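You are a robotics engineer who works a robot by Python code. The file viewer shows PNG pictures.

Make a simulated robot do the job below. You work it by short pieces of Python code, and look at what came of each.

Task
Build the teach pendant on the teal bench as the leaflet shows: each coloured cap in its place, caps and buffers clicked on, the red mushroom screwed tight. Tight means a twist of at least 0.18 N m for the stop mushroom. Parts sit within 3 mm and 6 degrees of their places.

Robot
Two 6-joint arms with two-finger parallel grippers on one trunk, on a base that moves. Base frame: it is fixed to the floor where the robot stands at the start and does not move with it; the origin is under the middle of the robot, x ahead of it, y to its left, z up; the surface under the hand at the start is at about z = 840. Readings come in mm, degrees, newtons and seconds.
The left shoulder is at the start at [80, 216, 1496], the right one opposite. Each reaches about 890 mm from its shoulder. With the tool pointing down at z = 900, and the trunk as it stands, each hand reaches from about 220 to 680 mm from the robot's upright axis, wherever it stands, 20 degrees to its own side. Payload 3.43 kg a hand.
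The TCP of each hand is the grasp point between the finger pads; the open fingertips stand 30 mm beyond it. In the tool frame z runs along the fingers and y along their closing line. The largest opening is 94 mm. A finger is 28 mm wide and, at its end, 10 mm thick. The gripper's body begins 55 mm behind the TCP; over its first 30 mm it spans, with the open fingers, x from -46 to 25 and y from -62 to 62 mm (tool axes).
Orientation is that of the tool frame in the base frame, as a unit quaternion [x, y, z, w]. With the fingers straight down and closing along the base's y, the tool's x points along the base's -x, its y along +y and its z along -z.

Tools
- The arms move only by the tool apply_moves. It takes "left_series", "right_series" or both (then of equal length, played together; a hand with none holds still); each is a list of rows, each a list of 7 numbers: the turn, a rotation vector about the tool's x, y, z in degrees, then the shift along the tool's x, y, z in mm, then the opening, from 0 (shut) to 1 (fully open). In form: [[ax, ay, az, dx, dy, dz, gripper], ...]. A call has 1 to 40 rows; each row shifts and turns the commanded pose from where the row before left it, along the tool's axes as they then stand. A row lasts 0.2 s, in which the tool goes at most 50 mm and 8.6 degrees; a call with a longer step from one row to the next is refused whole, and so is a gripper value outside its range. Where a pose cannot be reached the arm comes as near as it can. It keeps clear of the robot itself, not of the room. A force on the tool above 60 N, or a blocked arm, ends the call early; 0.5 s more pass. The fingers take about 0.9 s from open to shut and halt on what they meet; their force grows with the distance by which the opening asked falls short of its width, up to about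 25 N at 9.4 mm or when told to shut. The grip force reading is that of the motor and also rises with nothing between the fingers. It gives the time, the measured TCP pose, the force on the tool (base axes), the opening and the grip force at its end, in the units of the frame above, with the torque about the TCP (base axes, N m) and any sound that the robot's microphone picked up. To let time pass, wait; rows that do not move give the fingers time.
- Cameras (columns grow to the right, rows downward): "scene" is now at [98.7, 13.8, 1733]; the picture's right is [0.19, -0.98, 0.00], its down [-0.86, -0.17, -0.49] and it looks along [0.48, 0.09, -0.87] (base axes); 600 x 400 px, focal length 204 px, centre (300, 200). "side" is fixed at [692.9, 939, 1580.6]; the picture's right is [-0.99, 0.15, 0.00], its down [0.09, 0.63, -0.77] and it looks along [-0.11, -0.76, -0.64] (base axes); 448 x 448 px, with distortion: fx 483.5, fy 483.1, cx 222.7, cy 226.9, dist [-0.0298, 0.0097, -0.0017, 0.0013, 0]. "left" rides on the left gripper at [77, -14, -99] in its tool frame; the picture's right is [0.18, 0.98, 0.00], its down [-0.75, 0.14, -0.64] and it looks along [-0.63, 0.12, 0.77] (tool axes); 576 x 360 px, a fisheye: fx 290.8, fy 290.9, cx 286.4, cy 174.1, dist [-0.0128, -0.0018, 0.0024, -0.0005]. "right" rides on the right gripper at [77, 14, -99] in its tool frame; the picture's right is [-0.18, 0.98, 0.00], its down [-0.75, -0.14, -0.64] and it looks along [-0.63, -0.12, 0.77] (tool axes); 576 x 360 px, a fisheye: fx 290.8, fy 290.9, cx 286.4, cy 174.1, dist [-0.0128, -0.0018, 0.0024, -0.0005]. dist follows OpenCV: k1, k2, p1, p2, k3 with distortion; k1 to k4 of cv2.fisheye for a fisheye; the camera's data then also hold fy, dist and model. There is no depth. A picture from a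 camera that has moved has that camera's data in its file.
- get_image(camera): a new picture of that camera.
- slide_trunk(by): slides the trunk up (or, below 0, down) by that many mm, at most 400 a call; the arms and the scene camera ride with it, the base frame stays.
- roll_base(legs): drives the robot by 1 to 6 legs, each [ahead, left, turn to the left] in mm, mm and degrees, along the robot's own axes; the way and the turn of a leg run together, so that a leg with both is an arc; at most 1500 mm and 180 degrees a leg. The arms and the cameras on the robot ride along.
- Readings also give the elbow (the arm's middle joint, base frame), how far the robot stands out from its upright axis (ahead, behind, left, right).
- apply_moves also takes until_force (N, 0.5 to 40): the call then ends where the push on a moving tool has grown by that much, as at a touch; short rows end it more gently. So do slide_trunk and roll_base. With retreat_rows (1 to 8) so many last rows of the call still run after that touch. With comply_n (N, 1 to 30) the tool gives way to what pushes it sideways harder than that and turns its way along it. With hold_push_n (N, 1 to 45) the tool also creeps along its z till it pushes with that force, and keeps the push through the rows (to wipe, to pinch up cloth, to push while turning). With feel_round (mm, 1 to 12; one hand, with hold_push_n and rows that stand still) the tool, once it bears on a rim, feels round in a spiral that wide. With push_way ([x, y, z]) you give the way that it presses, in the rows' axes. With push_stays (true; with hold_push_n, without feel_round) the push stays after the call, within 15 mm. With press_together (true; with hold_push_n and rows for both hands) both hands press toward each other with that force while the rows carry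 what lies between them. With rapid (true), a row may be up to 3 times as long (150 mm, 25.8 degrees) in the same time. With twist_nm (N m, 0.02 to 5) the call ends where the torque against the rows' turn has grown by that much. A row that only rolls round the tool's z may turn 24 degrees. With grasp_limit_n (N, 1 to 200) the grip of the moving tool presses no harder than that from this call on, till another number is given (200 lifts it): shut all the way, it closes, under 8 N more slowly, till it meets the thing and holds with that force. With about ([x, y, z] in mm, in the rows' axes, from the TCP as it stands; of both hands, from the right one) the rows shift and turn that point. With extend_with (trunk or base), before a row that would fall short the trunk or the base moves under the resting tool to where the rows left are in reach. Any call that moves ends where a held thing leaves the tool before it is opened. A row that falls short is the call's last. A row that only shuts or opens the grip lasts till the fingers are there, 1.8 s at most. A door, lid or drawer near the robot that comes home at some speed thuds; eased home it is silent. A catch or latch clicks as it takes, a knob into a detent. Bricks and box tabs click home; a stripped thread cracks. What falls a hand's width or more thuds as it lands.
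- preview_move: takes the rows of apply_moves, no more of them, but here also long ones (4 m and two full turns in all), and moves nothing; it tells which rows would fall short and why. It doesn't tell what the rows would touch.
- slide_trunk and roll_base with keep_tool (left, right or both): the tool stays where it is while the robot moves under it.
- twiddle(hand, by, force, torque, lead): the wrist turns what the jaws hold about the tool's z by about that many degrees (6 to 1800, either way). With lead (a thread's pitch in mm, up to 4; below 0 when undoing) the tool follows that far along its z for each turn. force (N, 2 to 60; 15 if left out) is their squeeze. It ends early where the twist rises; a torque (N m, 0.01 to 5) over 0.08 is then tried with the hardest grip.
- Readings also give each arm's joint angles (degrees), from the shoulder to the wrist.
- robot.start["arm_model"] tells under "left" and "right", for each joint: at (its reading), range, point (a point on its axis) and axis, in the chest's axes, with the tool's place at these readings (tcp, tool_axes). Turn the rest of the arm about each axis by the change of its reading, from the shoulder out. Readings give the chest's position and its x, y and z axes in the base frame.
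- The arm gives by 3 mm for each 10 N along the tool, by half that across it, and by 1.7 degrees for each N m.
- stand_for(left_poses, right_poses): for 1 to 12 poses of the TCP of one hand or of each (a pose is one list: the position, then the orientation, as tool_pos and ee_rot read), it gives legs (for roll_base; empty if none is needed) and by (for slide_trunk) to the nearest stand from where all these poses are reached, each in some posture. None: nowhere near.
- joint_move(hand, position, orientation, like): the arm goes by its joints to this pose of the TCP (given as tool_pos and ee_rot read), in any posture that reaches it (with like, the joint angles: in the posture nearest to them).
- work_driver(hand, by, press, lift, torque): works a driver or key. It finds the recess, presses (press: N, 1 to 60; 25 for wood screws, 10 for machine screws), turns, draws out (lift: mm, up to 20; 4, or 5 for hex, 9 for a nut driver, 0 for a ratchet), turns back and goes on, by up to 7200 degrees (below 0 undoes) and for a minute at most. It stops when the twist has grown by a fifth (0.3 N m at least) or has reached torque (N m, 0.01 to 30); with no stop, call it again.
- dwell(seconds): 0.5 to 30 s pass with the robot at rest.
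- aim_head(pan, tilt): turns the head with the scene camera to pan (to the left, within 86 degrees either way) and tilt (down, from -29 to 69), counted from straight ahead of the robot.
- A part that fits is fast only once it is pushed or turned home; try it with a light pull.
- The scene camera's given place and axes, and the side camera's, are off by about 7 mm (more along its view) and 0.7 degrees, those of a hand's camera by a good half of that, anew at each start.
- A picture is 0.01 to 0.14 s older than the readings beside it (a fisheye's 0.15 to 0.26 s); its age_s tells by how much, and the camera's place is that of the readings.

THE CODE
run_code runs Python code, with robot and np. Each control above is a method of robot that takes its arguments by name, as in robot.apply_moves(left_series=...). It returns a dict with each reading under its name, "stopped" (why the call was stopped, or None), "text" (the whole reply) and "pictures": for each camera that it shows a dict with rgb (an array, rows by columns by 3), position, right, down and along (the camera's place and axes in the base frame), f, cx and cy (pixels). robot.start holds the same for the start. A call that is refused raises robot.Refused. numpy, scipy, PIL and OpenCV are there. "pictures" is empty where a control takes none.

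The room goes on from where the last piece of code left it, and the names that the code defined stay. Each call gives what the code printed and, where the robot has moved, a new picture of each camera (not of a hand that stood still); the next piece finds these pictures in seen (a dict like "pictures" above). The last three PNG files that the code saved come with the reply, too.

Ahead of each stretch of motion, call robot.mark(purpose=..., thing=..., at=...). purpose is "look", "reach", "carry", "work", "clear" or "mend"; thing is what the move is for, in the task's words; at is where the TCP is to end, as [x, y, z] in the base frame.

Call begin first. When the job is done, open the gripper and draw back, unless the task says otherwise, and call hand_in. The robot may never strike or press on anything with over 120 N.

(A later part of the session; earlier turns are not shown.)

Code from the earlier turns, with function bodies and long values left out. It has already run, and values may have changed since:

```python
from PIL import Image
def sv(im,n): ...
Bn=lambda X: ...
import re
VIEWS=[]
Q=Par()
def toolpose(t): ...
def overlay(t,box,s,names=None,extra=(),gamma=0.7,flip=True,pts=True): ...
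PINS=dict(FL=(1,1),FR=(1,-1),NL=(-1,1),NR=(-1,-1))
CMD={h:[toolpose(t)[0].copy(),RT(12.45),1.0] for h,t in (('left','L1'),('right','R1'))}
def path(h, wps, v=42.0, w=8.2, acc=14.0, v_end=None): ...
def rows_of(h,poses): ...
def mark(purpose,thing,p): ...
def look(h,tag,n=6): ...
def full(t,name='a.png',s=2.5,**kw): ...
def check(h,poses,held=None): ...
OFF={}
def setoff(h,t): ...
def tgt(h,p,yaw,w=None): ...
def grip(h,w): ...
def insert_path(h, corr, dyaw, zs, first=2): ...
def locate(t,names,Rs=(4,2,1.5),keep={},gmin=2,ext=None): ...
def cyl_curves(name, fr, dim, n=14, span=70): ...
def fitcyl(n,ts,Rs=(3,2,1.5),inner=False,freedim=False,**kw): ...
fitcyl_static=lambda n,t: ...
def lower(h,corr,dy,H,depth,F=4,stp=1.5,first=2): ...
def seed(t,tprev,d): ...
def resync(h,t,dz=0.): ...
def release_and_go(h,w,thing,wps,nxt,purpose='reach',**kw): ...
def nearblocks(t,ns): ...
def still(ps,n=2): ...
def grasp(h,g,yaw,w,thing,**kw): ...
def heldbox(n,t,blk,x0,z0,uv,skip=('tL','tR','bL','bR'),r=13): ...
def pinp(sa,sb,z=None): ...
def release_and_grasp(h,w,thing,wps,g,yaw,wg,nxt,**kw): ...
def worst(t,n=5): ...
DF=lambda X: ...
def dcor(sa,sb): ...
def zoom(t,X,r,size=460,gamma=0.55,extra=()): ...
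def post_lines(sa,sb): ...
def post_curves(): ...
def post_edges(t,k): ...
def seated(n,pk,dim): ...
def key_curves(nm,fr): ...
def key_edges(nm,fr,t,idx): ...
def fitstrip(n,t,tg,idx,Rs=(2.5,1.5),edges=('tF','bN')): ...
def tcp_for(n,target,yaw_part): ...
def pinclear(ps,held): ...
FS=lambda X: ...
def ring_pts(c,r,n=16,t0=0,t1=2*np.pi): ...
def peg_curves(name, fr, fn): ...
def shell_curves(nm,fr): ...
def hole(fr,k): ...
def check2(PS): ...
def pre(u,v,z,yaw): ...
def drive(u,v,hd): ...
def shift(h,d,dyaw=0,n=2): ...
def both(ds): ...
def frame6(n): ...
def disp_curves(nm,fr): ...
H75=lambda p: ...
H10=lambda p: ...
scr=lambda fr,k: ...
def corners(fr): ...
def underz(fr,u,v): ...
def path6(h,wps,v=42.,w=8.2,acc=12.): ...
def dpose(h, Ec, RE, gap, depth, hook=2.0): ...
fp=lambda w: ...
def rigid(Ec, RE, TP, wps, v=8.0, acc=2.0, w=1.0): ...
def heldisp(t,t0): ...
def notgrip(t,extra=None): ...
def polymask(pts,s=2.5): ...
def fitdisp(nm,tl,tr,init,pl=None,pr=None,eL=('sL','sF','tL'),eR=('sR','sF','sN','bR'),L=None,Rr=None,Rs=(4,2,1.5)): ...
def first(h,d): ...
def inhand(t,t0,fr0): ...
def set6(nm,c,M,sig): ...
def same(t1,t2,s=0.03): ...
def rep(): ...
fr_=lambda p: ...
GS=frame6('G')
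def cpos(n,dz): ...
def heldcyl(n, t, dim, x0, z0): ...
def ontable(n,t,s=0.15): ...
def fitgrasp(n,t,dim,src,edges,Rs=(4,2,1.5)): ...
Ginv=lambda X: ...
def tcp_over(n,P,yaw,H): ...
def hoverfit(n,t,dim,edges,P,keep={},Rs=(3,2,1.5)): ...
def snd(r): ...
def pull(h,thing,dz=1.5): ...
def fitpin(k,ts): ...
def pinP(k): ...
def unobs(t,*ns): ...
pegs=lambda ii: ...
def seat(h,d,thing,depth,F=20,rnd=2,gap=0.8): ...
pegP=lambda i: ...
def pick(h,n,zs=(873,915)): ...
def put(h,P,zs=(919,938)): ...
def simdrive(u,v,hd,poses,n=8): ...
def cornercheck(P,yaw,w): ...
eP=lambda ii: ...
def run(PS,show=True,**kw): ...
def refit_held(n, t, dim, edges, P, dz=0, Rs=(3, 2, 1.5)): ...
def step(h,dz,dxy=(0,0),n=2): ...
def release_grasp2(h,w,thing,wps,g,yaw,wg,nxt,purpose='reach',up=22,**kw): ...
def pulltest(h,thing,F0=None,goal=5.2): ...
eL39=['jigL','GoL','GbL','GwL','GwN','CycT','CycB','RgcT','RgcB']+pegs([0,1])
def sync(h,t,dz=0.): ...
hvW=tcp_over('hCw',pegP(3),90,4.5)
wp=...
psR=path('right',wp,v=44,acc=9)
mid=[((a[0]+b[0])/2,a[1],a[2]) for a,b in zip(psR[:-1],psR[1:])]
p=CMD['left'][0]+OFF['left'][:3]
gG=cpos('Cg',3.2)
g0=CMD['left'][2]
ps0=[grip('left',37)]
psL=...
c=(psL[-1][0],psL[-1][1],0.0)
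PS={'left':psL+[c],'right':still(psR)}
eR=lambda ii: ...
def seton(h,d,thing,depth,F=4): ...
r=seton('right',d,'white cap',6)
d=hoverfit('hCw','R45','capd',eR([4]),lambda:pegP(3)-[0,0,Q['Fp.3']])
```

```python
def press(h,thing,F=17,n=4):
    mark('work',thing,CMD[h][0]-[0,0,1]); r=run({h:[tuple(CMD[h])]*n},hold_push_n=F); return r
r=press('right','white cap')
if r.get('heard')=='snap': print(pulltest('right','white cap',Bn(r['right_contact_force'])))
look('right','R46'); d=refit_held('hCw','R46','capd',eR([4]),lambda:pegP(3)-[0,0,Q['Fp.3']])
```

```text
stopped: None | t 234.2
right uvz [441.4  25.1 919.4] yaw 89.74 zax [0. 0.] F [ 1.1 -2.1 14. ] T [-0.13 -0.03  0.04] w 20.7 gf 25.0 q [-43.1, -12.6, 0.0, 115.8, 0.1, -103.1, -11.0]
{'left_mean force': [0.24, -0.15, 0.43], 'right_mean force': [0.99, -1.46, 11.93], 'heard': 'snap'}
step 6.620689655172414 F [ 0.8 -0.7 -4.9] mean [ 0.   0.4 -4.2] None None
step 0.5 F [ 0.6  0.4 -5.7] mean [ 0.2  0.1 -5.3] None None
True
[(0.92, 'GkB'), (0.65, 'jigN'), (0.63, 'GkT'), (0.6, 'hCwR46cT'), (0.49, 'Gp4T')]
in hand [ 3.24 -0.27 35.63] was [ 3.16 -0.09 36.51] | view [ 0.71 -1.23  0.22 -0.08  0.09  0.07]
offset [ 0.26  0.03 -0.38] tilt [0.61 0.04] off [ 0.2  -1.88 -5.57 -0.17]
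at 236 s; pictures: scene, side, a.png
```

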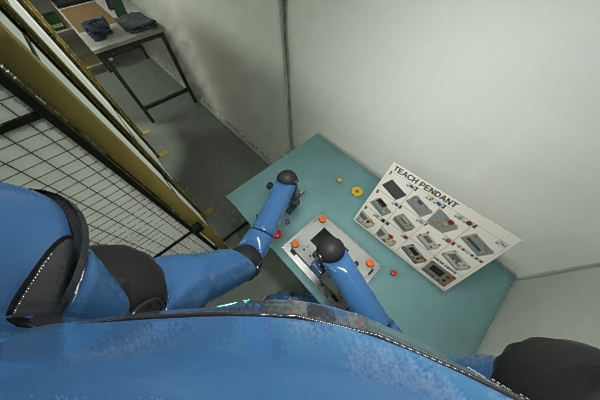

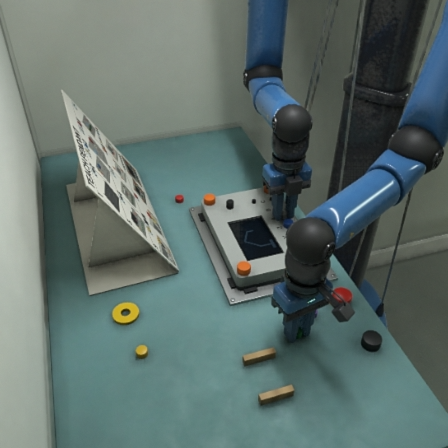

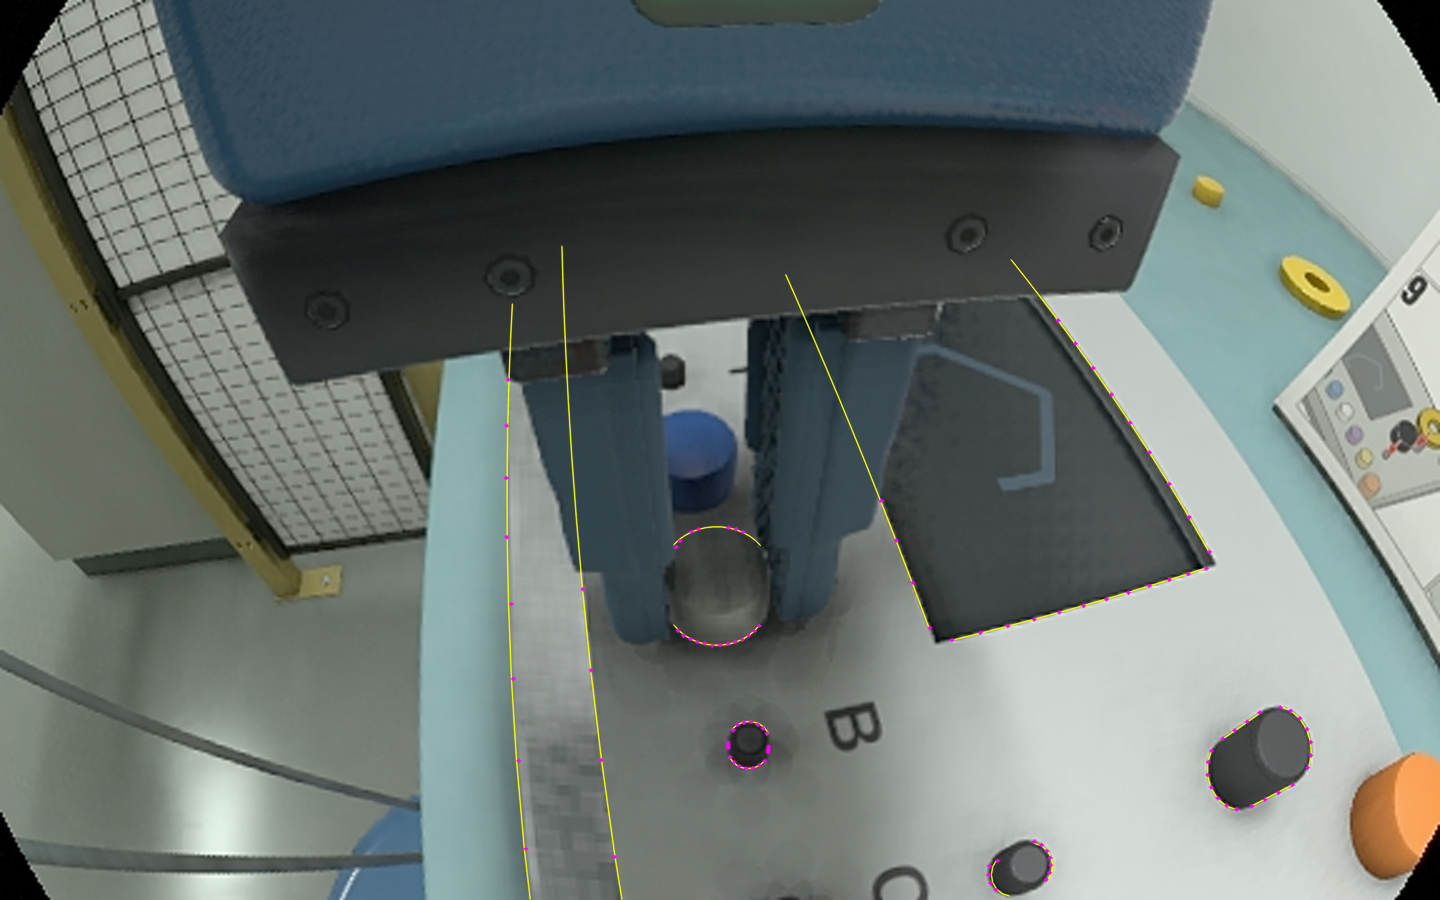

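```python
resync('right','R46',1.8)
p=CMD['right'][0].copy(); gN=pinP('FR')()+[0,0,-7.1+33.0]; g0=CMD['right'][2]; ps0=[grip('right',31)]; CMD['right'][2]=31/94
psR=path('right',[(p[0],p[1],p[2]+12,90,32),(p[0]+26,p[1]-18,942,90,36),(565,-72,943,90,41),(gN[0],gN[1],gN[2]+14,90,41),(*gN,90,41)],v=36,acc=9); CMD['right'][2]=g0
hvG=tcp_over('hCg',pegP(1),-90,4.5); g=CMD['left'][0]+OFF['left'][:3]
psL=path('left',[tgt('left',g+[-2,-4,24],-80),tgt('left',[497,232,935],-84),tgt('left',[462,145,942],-88),tgt('left',hvG+[3,16,7],-90),tgt('left',hvG,-90)],v=34,acc=8)
c=(psR[-1][0],psR[-1][1],0.0); PS={'left':still(psL),'right':psR+[c,c]}
print(len(psL),len(psR),check2(PS),check('right',psR),check('left',psL))
print(np.array([p_ for p_,R,g_ in psR]).round(0).tolist()); print(np.array([p_ for p_,R,g_ in psL]).round(0).tolist())
n=max(len(v) for v in PS.values()); t=robot.preview_move(**{h+'_series':rows_of(h,v+[v[-1]]*(n-len(v))) for h,v in PS.items()})['text']; print(t[:300])
assert check2(PS)>25 and 'short' not in t
mark('clear','white cap',p); r=run({'right':ps0},show=False); print(r.get('heard'))
mark('carry','green cap',hvG-[0,0,10]); r=run(PS)
print(pulltest('right','orange buffer',Bn(r['right_contact_force'])))
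look('left','L41'); d=hoverfit('hCg','L41','capd',['GoN','GwN','GwF','GwL','jigN']+pegs([0]),lambda:pegP(1))
```

```text
12 9 85 {'leaf': 107, 'wallR': 168, 'wallF': 338, 'other': 110, 'tipz': 889, 'arm': 39} {'leaf': 225, 'wallR': 553, 'wallF': 387, 'other': -22, 'tipz': 850, 'arm': 36}
[[442.0, 23.0, 932.0], [452.0, 16.0, 940.0], [473.0, 1.0, 942.0], [501.0, -21.0, 943.0], [528.0, -43.0, 943.0], [555.0, -65.0, 943.0], [577.0, -80.0, 940.0], [585.0, -84.0, 927.0], [585.0, -84.0, 919.0]]
[[529.0, 306.0, 880.0], [528.0, 303.0, 894.0], [522.0, 291.0, 911.0], [512.0, 267.0, 925.0], [500.0, 240.0, 933.0], [489.0, 212.0, 938.0], [477.0, 184.0, 941.0], [466.0, 155.0, 942.0], [454.0, 129.0, 941.0], [445.0, 109.0, 937.0], [442.0, 96.0, 933.0], [441.0, 89.0, 929.0]]
every row is in reach
None
stopped: None | t 240.1
left uvz [440.6  87.7 929.8] yaw -89.68 zax [-0.22  0.26] F [ 0.5 -0.2  0.1] T [-0.02  0.01 -0.03] w 21.0 gf 24.7 q [-38.8, -7.5, 0.0, 112.6, -0.2, -105.5, -86.7]
right uvz [583.4 -84.3 918.8] yaw 89.75 zax [0.28 0.38] F [ 3.1 -0.8  5.9] T [-0.   -0.06 -0.06] w 27.2 gf 24.5 q [-3.8, -16.2, 0.0, 118.6, 0.0, -102.1, -50.2]
{'left_mean force': [0.23, 0.24, -0.22], 'right_mean force': [2.41, -0.46, 5.69]}
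step 3.8275862068965525 F [ 0.2  1.5 -5.9] mean [-0.7  0.4 -4.4] None None
step 0.5 F [-0.5  1.6 -5.7] mean [-0.2  1.6 -5.9] None None
True
[(1.63, 'Gp0S+'), (0.99, 'Gp0T'), (0.68, 'jigN'), (0.67, 'Gp0B'), (0.61, 'GwN')]
in hand [-1.83 -0.07 33.11] was [-1.8  -0.07 33.11] | view [0.54 1.36 0.98 0.02 0.05 0.11]
offset [-0.32  0.38  6.19] tilt [ 0.01 -0.05] off [0.25 0.62 1.61 0.42]
at 242 s; pictures: scene, right, left, side, a.png
```

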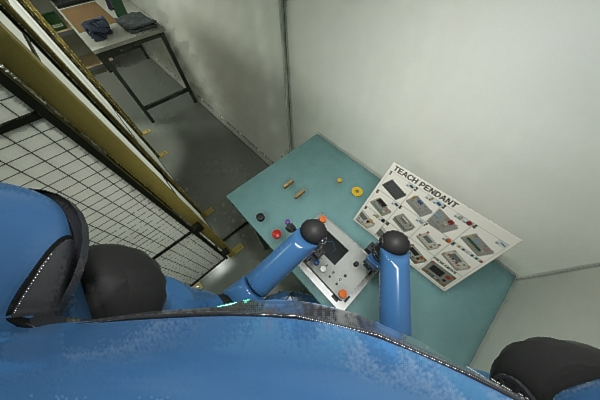

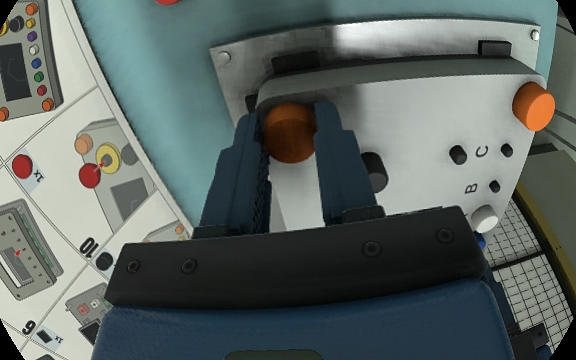

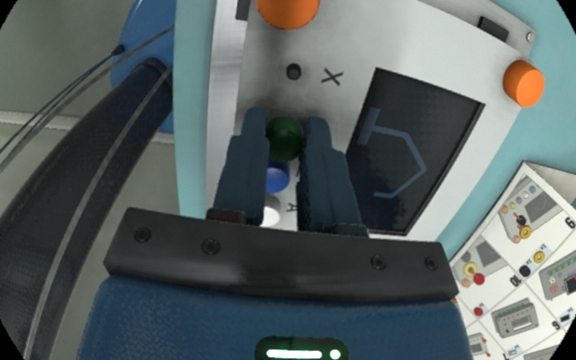

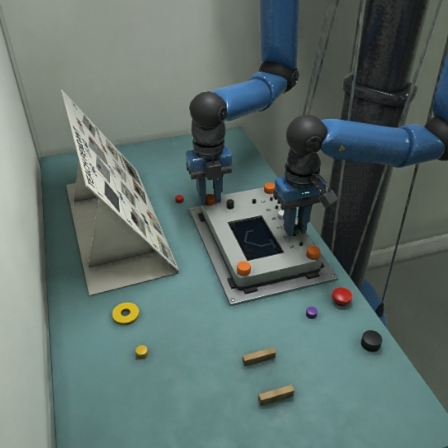

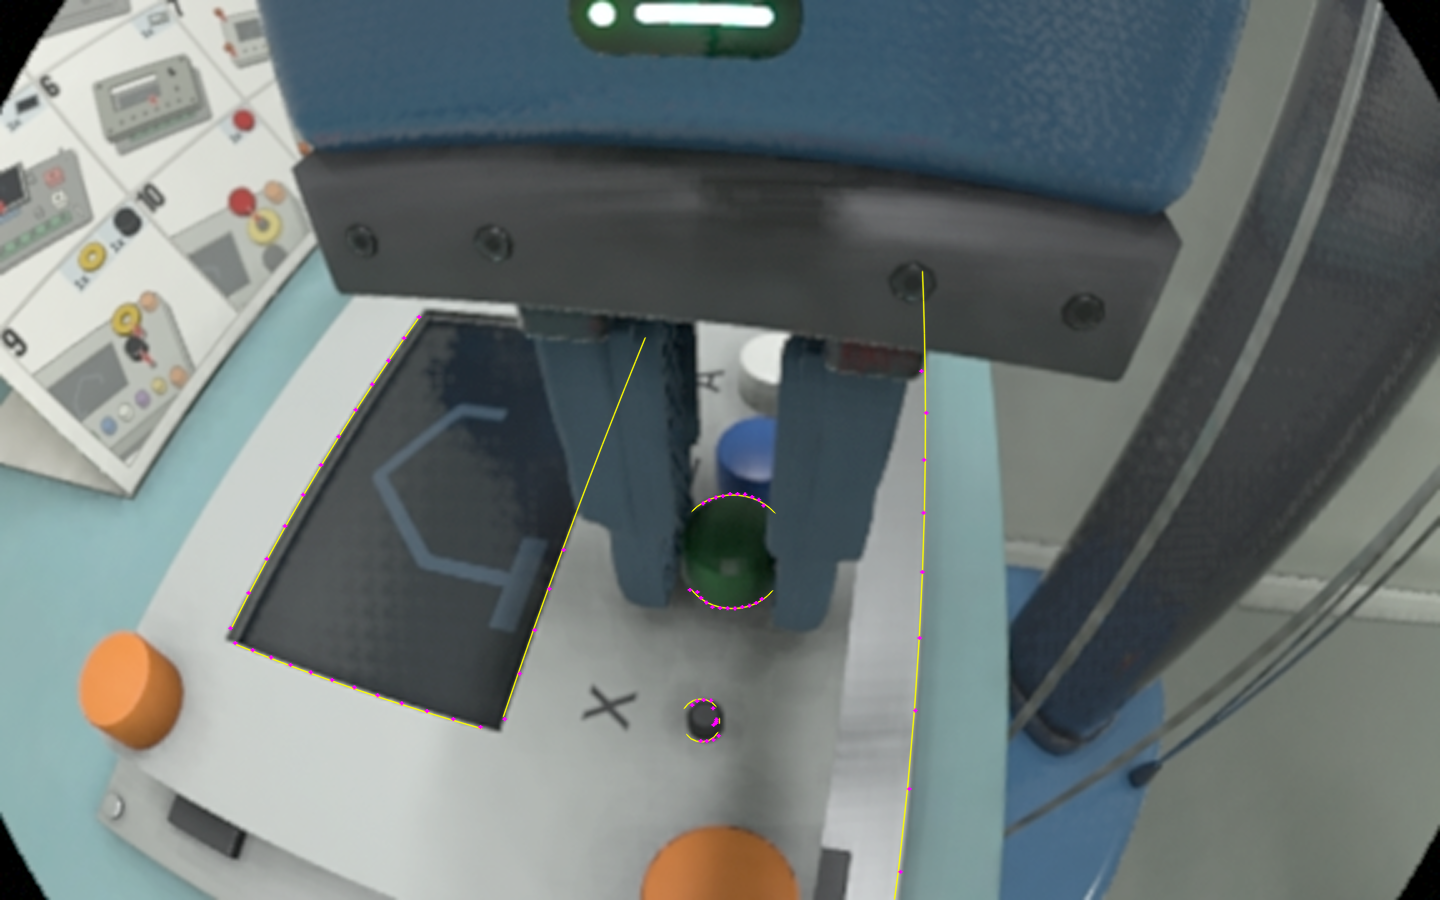

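```python
unobs('L41',*pegs([0]))
for k in PINS:
    cyl_curves('b'+k,(lambda k:lambda X:np.asarray(X,float)+pinP(k)()+[0,0,-7.15])(k),'bufd')
for i in range(6):
    cyl_curves(f'c{i}',(lambda i:lambda X:GS(np.asarray(X,float)+[Q['Fp.0'],(2.5-i)*Q['Fp.1'],-0.2]))(i),'capd')
e41=['GoN','GoL','GoF','GwN','GwF','GwL','GwR','jigN','jigL','bFLcT','bFLcB','bNLcT']
locate('L41',e41,Rs=(3,2,1.5),gmin=4); worst('L41')
locate('L41',pegs([0]),Rs=(2.5,1.5),gmin=7)
d=hoverfit('hCg','L41','capd',e41,lambda:pegP(1),Rs=(1.5,))
sv(overlay('L41',(230,0,400,130),7),'b.png')
```

```text
[(0.91, 'jigN'), (0.54, 'GwL'), (0.47, 'hCgL41cB'), (0.44, 'hCgL41cT'), (0.39, 'bFLcB')]
[(0.96, 'jigN'), (0.61, 'GwL'), (0.61, 'Gp0T'), (0.47, 'hCgL41cB'), (0.44, 'hCgL41cT')]
in hand [-1.83 -0.07 33.11] was [-1.83 -0.07 33.11] | view [ 1.38  1.31 -0.28 -0.16  0.1  -0.07]
offset [0.48 0.23 4.94] tilt [0.05 0.12] off [1.08 0.57 0.35 0.24]
at 242 s; pictures: a.png, b.png
```

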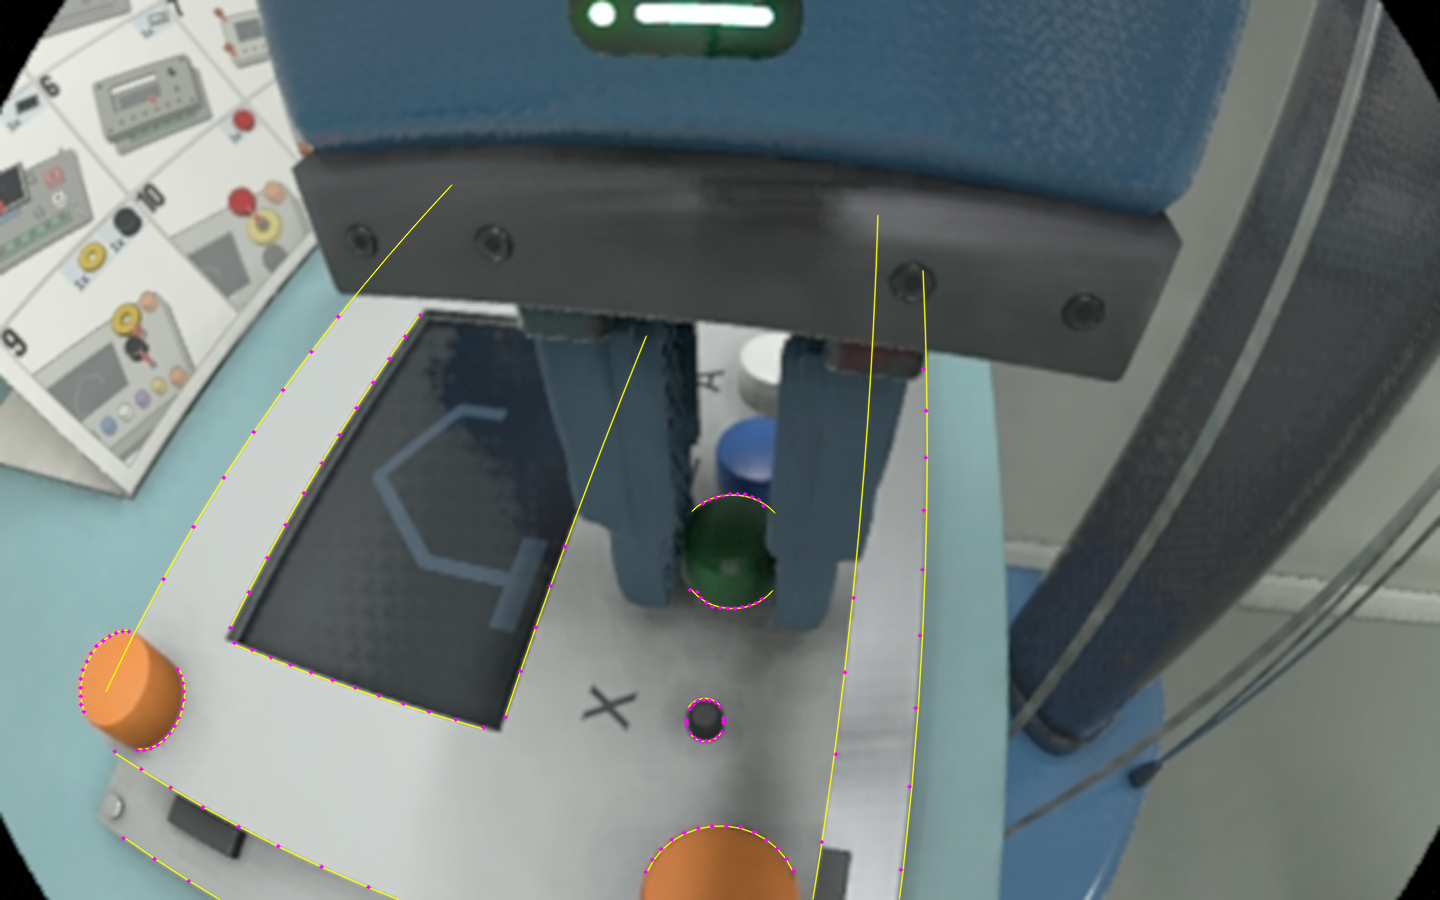

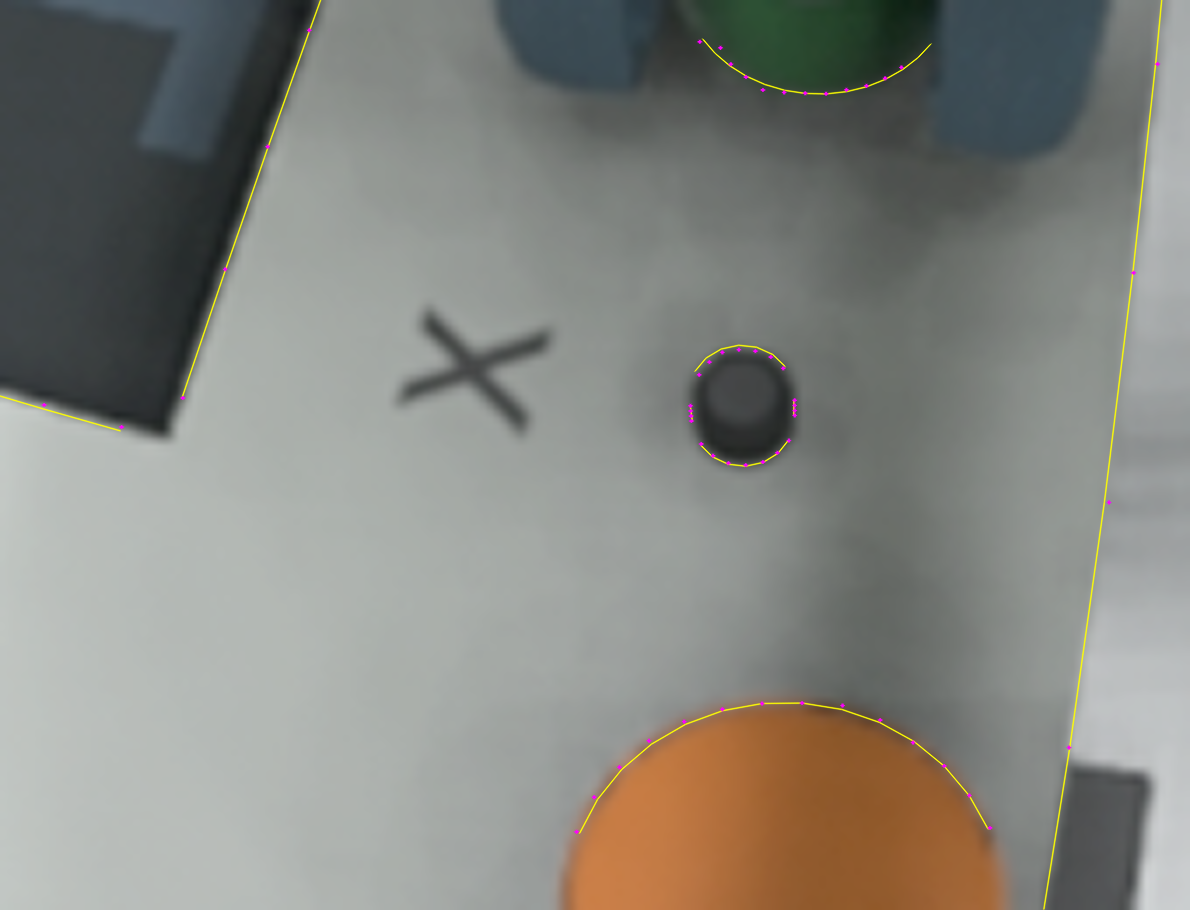

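```python
def fullseat(h,n,dim,d,thing,edges,P,depth,tags,F=17):
    r=seton(h,d,thing,depth)
    look(h,tags[0]); t0=[c['tag'] for c in VIEWS if c['hand']==h][-2]
    for i in range(6): Q[f'd{tags[0]}.{i}']=Q[f'd{t0}.{i}']
    d=hoverfit(n,tags[0],dim,edges,P)
    if d[2]>depth-1.8: print('ON THE RIM'); return False
    r=press(h,thing,F)
    if not r.get('heard'): print('NO SNAP'); return False
    ok=pulltest(h,thing,Bn(r[h+'_contact_force'])); print('holds:',ok)
    look(h,tags[1]); refit_held(n,tags[1],dim,edges,P); return ok
seatP=lambda i:(lambda:pegP(i)-[0,0,Q['Fp.3']])
ok=fullseat('left','hCg','capd',d,'green cap',e41,seatP(1),6,('L42','L43'))
```

```text
stopped: stopped in row 9 (left hand): the force on the tool changed by as much as was asked; the commanded pose now lies on the row's line, as far along as the tool got | t 244.2
left uvz [441.2  89.8 919.1] yaw -89.68 zax [-0.22  0.26] F [ 0.2 -0.4  0.2] T [ 0.02  0.01 -0.01] w 21.0 gf 24.8 q [-38.7, -7.6, 0.0, 111.0, -0.2, -103.7, -86.8]
stopped at commanded 9.0 past the rim
[(0.68, 'jigN'), (0.57, 'hCgL42cT'), (0.5, 'jigL'), (0.5, 'GwL'), (0.4, 'GoL')]
in hand [-1.84 -0.1  33.12] was [-1.83 -0.07 33.11] | view [ 0.41  0.6   0.8  -0.16  0.04 -0.03]
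offset [0.04 0.76 1.02] tilt [-0.01  0.09] off [0.59 0.6  0.82 0.23]
stopped: None | t 245.2
left uvz [440.   89.2 918.1] yaw -89.68 zax [-0.14  0.34] F [-3.4  0.8 15.7] T [-0.03 -0.   -0.01] w 20.8 gf 25.1 q [-38.7, -7.6, 0.0, 110.7, -0.2, -103.3, -86.8]
{'left_mean force': [-2.02, 0.36, 12.11], 'right_mean force': [0.94, 0.8, 0.39], 'heard': 'snap'}
step 7.206896551724138 F [ 1.5 -0.7 -4. ] mean [ 1.  -0.3 -4.1] None None
step 0.5 F [ 0.3 -0.5 -5.3] mean [ 0.9 -0.9 -5.2] None None
holds: True
[(0.88, 'bNLcT'), (0.5, 'jigN'), (0.49, 'GwF'), (0.43, 'bFLcT'), (0.42, 'GoL')]
in hand [-2.15 -0.   33.03] was [-1.84 -0.1  33.12] | view [ 0.62  0.72  0.11 -0.15 -0.08  0.11]
offset [-0.1   0.31 -1.11] tilt [-0.16  0.05] off [ 1.89  0.98 -8.11  0.25]
at 247 s; pictures: scene, left, side, a.png
```

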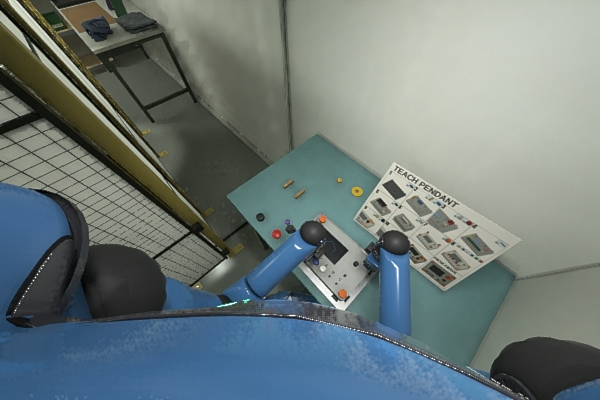

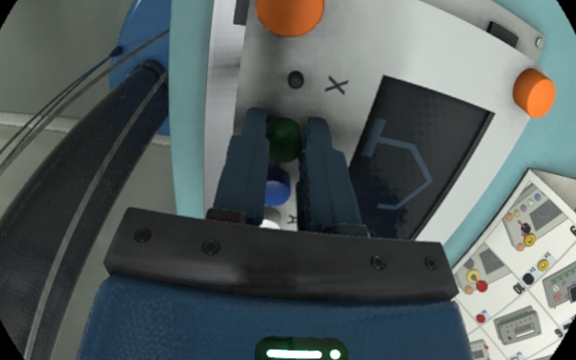

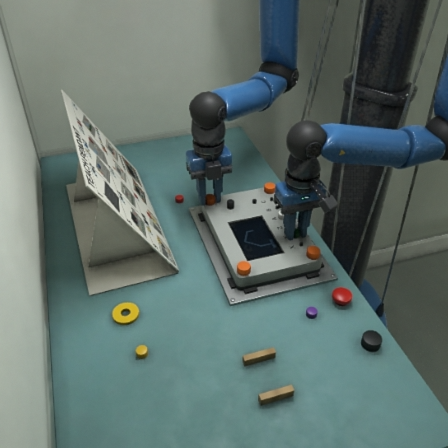

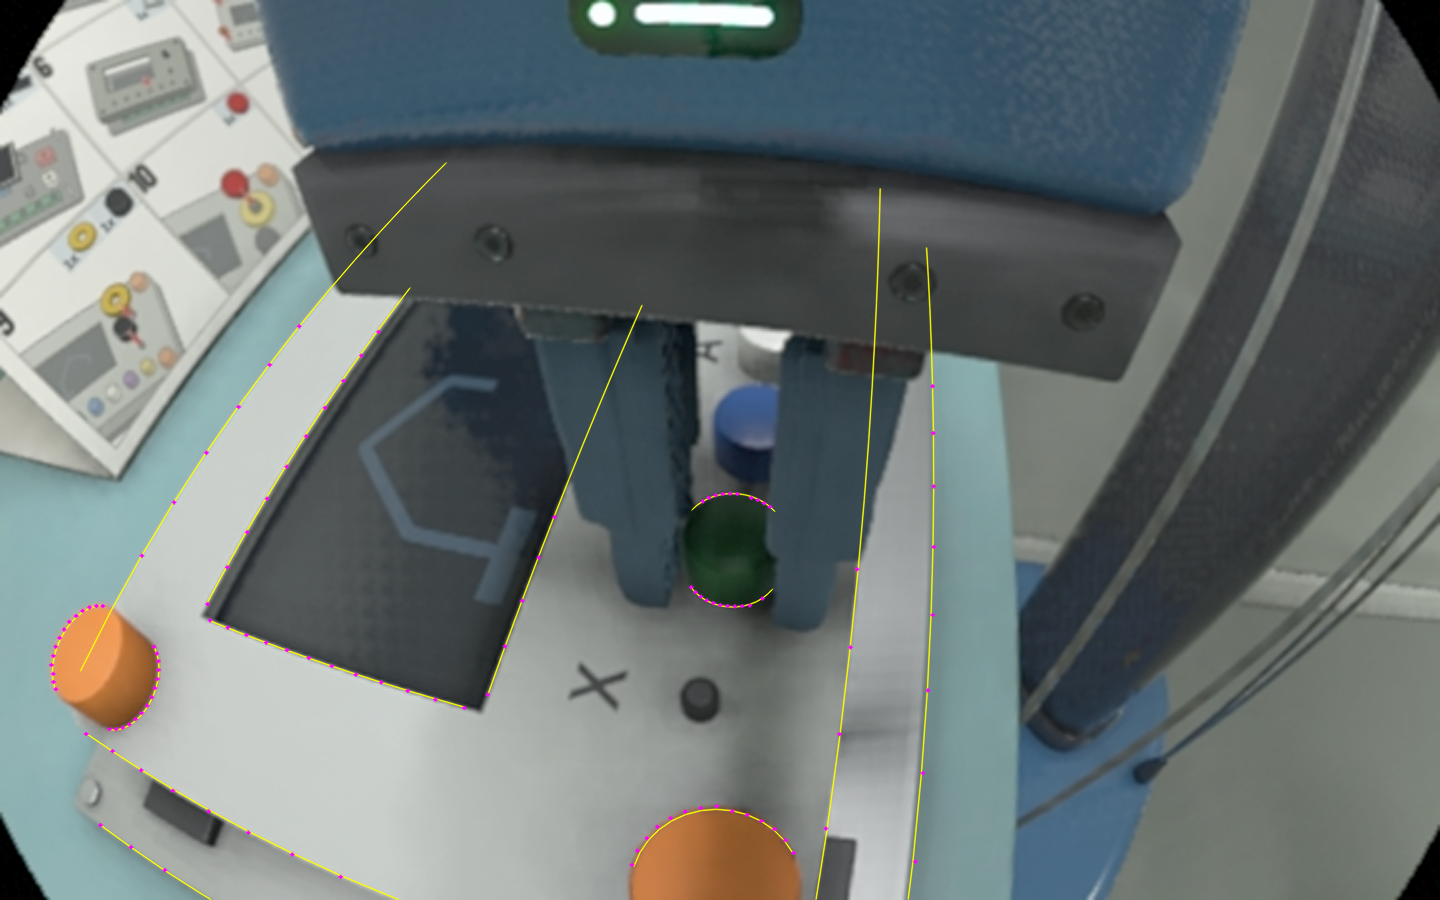

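```python
resync('left','L43',1.8)
look('right','R47'); locate('R47',['jigR','GoR','GbR','bNRcT','bNRcB','GkT','GkB','GoN','jigF']+pegs([4,5]),Rs=(3,2,1.5),gmin=4); worst('R47'); resync('right','R47',2.0)
pl=CMD['left'][0].copy(); pr=CMD['right'][0].copy(); gR=cpos('Cr',3.4); gl0,gr0=CMD['left'][2],CMD['right'][2]
P0={'left':[grip('left',31)],'right':[grip('right',37)]}; CMD['left'][2]=31/94; CMD['right'][2]=37/94
psL=path('left',[(pl[0],pl[1],pl[2]+13,-90,32),(pl[0]-2,pl[1]+32,940,-86,34),(415,290,938,-64,37),(362,478,926,-40,37)],v=46,acc=10)
psR=path('right',[(pr[0],pr[1],pr[2]+13,90,37),(pr[0]+16,pr[1]-28,938,90,37),(gR[0]-6,gR[1]+10,915,90,37),(gR[0],gR[1],gR[2]+20,90,37),(*gR,90,37)],v=32,acc=8)
CMD['left'][2]=gl0; CMD['right'][2]=gr0
c=(psR[-1][0],psR[-1][1],0.0); PS={'left':psL,'right':psR+[c]*max(2,len(psL)-len(psR))}
print(len(psL),len(psR),check2(PS),check('right',psR),check('left',psL))
print(np.array([p_ for p_,R,g_ in psR]).round(0).tolist()); print(np.array([p_ for p_,R,g_ in psL]).round(0).tolist())
def prev2(PS):
    n=max(len(v) for v in PS.values()); return robot.preview_move(**{h+'_series':rows_of(h,v+[v[-1]]*(n-len(v))) for h,v in PS.items()})['text']
t=prev2(PS); print(t[:300])
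assert check2(PS)>25 and 'short' not in t
mark('clear','green cap',pl); r=run(P0,show=False); print(r.get('heard'))
mark('reach','red cap',gR); r=run(PS)
look('right','R48')
full('R48','a.png',names=['jigR','jigF','GoR','GbR','GbF','bFRcT','bNRcT','bNRcB','CrcT','CrcB'])
```

```text
[(0.81, 'bNRcB'), (0.69, 'GoN'), (0.6, 'GbR'), (0.58, 'GoR'), (0.53, 'bNRcT')]
13 8 85 {'leaf': 46, 'wallR': 184, 'wallF': 283, 'other': 86, 'tipz': 843, 'arm': 45} {'leaf': 244, 'wallR': 554, 'wallF': 480, 'other': 86, 'tipz': 896, 'arm': 38}
[[584.0, -85.0, 929.0], [589.0, -93.0, 937.0], [601.0, -114.0, 938.0], [618.0, -139.0, 931.0], [633.0, -162.0, 916.0], [640.0, -172.0, 897.0], [640.0, -173.0, 881.0], [640.0, -173.0, 873.0]]
[[441.0, 90.0, 929.0], [441.0, 104.0, 938.0], [439.0, 133.0, 940.0], [434.0, 171.0, 940.0], [428.0, 215.0, 939.0], [421.0, 258.0, 939.0], [413.0, 302.0, 938.0], [403.0, 345.0, 936.0], [392.0, 387.0, 934.0], [380.0, 424.0, 931.0], [371.0, 451.0, 928.0], [365.0, 469.0, 927.0], [362.0, 478.0, 926.0]]
every row is in reach
None
stopped: None | t 251.3
left uvz [360.3 477.7 929.2] yaw -40.1 zax [-0.26 -0.01] F [-0.  -0.3  0. ] T [0.01 0.01 0.04] w 37.1 gf 0.0 q [23.3, 12.8, 0.0, 88.9, -0.2, -101.8, -99.1]
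right uvz [ 638.5 -174.2  872. ] yaw 89.67 zax [ 0.24 -0.1 ] F [-0.1 -0.5 -0.2] T [0.01 0.01 0.01] w 20.6 gf 24.5 q [19.6, -15.3, 0.0, 109.2, -0.1, -93.8, -73.7]
at 251 s; pictures: scene, right, left, side, a.png
```

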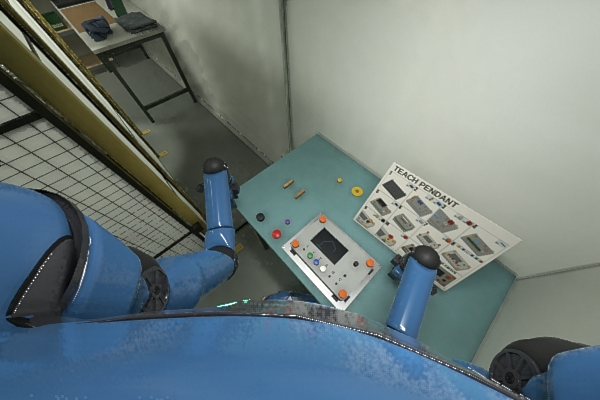

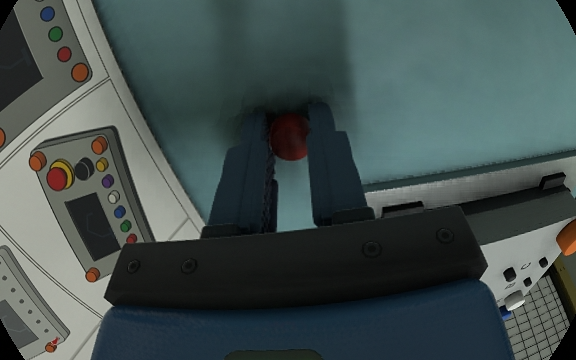

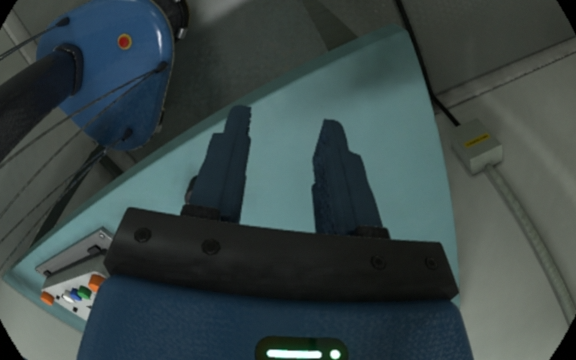

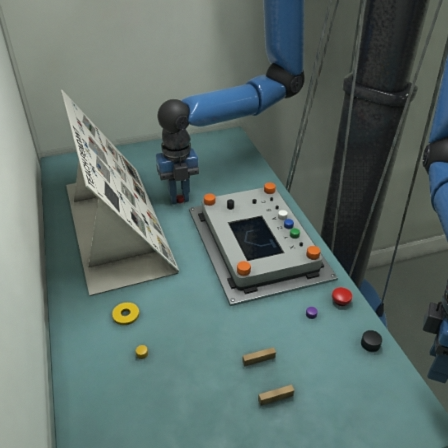

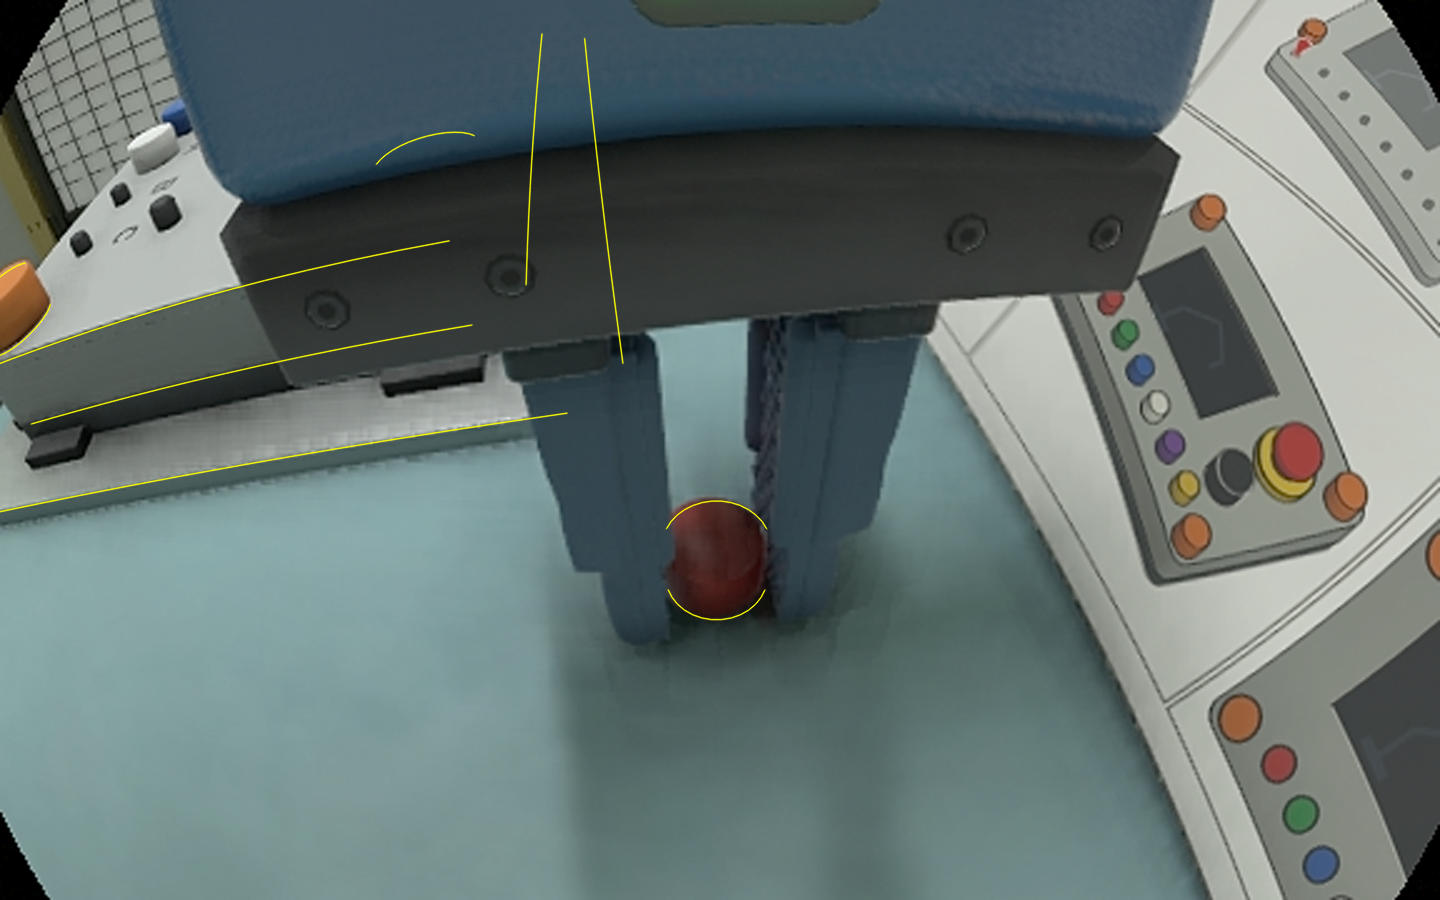

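```python
fitgrasp('hCr','R48','capd','Cr',['jigR','GoR','GbR','bNRcB','GkT','GkB','GkS+','GkS-']+pegs([4,5]))
Image.open('a.png').save('b.png')
hv=tcp_over('hCr',pegP(0),90,4.5); g=CMD['right'][0]+OFF['right'][:3]
ps=path('right',[tgt('right',g+[0,0,24],90),tgt('right',[618,-140,936],90),tgt('right',[540,-30,946],90),tgt('right',[465,82,943],90),tgt('right',hv+[6,-10,6],90),tgt('right',hv,90)],v=44,acc=10)
print(len(ps),check('right',ps)); print(np.array([p_ for p_,R,g_ in ps]).round(0).tolist())
mark('carry','red cap',hv-[0,0,10]); r=run({'right':still(ps)})
look('right','R49'); e49=['GoN','GoF','GwN','GwF','GwL','jigN','c1cB','c1cT','c2cT','bFLcT','bFLcB']
d=hoverfit('hCr','R49','capd',e49,lambda:pegP(0))
```

```text
hCr.0=-1.37(0.19) hCr.1=-0.13(0.13) hCr.2=31.74(0.26) hCr.3=0.00(0.00) hCr.4=0.18(0.26) hCr.5=-0.07(0.26)
[(0.64, 'GkS-'), (0.5, 'hCrR48cT'), (0.46, 'Gp5T'), (0.37, 'hCrR48cB'), (0.36, 'bNRcB')]
tool [ 639.11 -173.56  871.42] [ 0.3   0.2  -0.66 -0.02 -0.01  0.05] off [-0.83 -0.74 -1.65 -0.26]
13 {'leaf': 58, 'wallR': 181, 'wallF': 283, 'other': 152, 'tipz': 853, 'arm': 32}
[[640.0, -173.0, 883.0], [640.0, -172.0, 902.0], [631.0, -158.0, 925.0], [612.0, -129.0, 940.0], [588.0, -95.0, 944.0], [563.0, -61.0, 947.0], [539.0, -27.0, 948.0], [515.0, 8.0, 947.0], [492.0, 43.0, 947.0], [471.0, 75.0, 945.0], [456.0, 99.0, 941.0], [446.0, 114.0, 934.0], [442.0, 121.0, 930.0]]
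stopped: None | t 254.4
right uvz [443.3 122.8 929.5] yaw 90.16 zax [-0.06  0.25] F [ 0.4 -0.5 -0.4] T [-0.01 -0.02  0.03] w 20.6 gf 25.2 q [-45.8, 2.7, 0.0, 101.8, 0.1, -104.2, -8.7]
{'left_mean force': [0.01, 0.28, 0.33], 'right_mean force': [-0.38, 0.56, -0.31]}
[(0.58, 'jigN'), (0.56, 'c1cT'), (0.51, 'c2cT'), (0.46, 'hCrR49cT'), (0.39, 'bFLcT')]
in hand [-1.4  -0.11 31.74] was [-1.37 -0.13 31.74] | view [ 0.08 -2.1   0.6  -0.02  0.05  0.29]
offset [2.2  0.14 6.72] tilt [ 0.3  -0.34] off [ 1.47 -0.78  0.56  0.19]
at 254 s; pictures: scene, right, side, b.png, a.png
```

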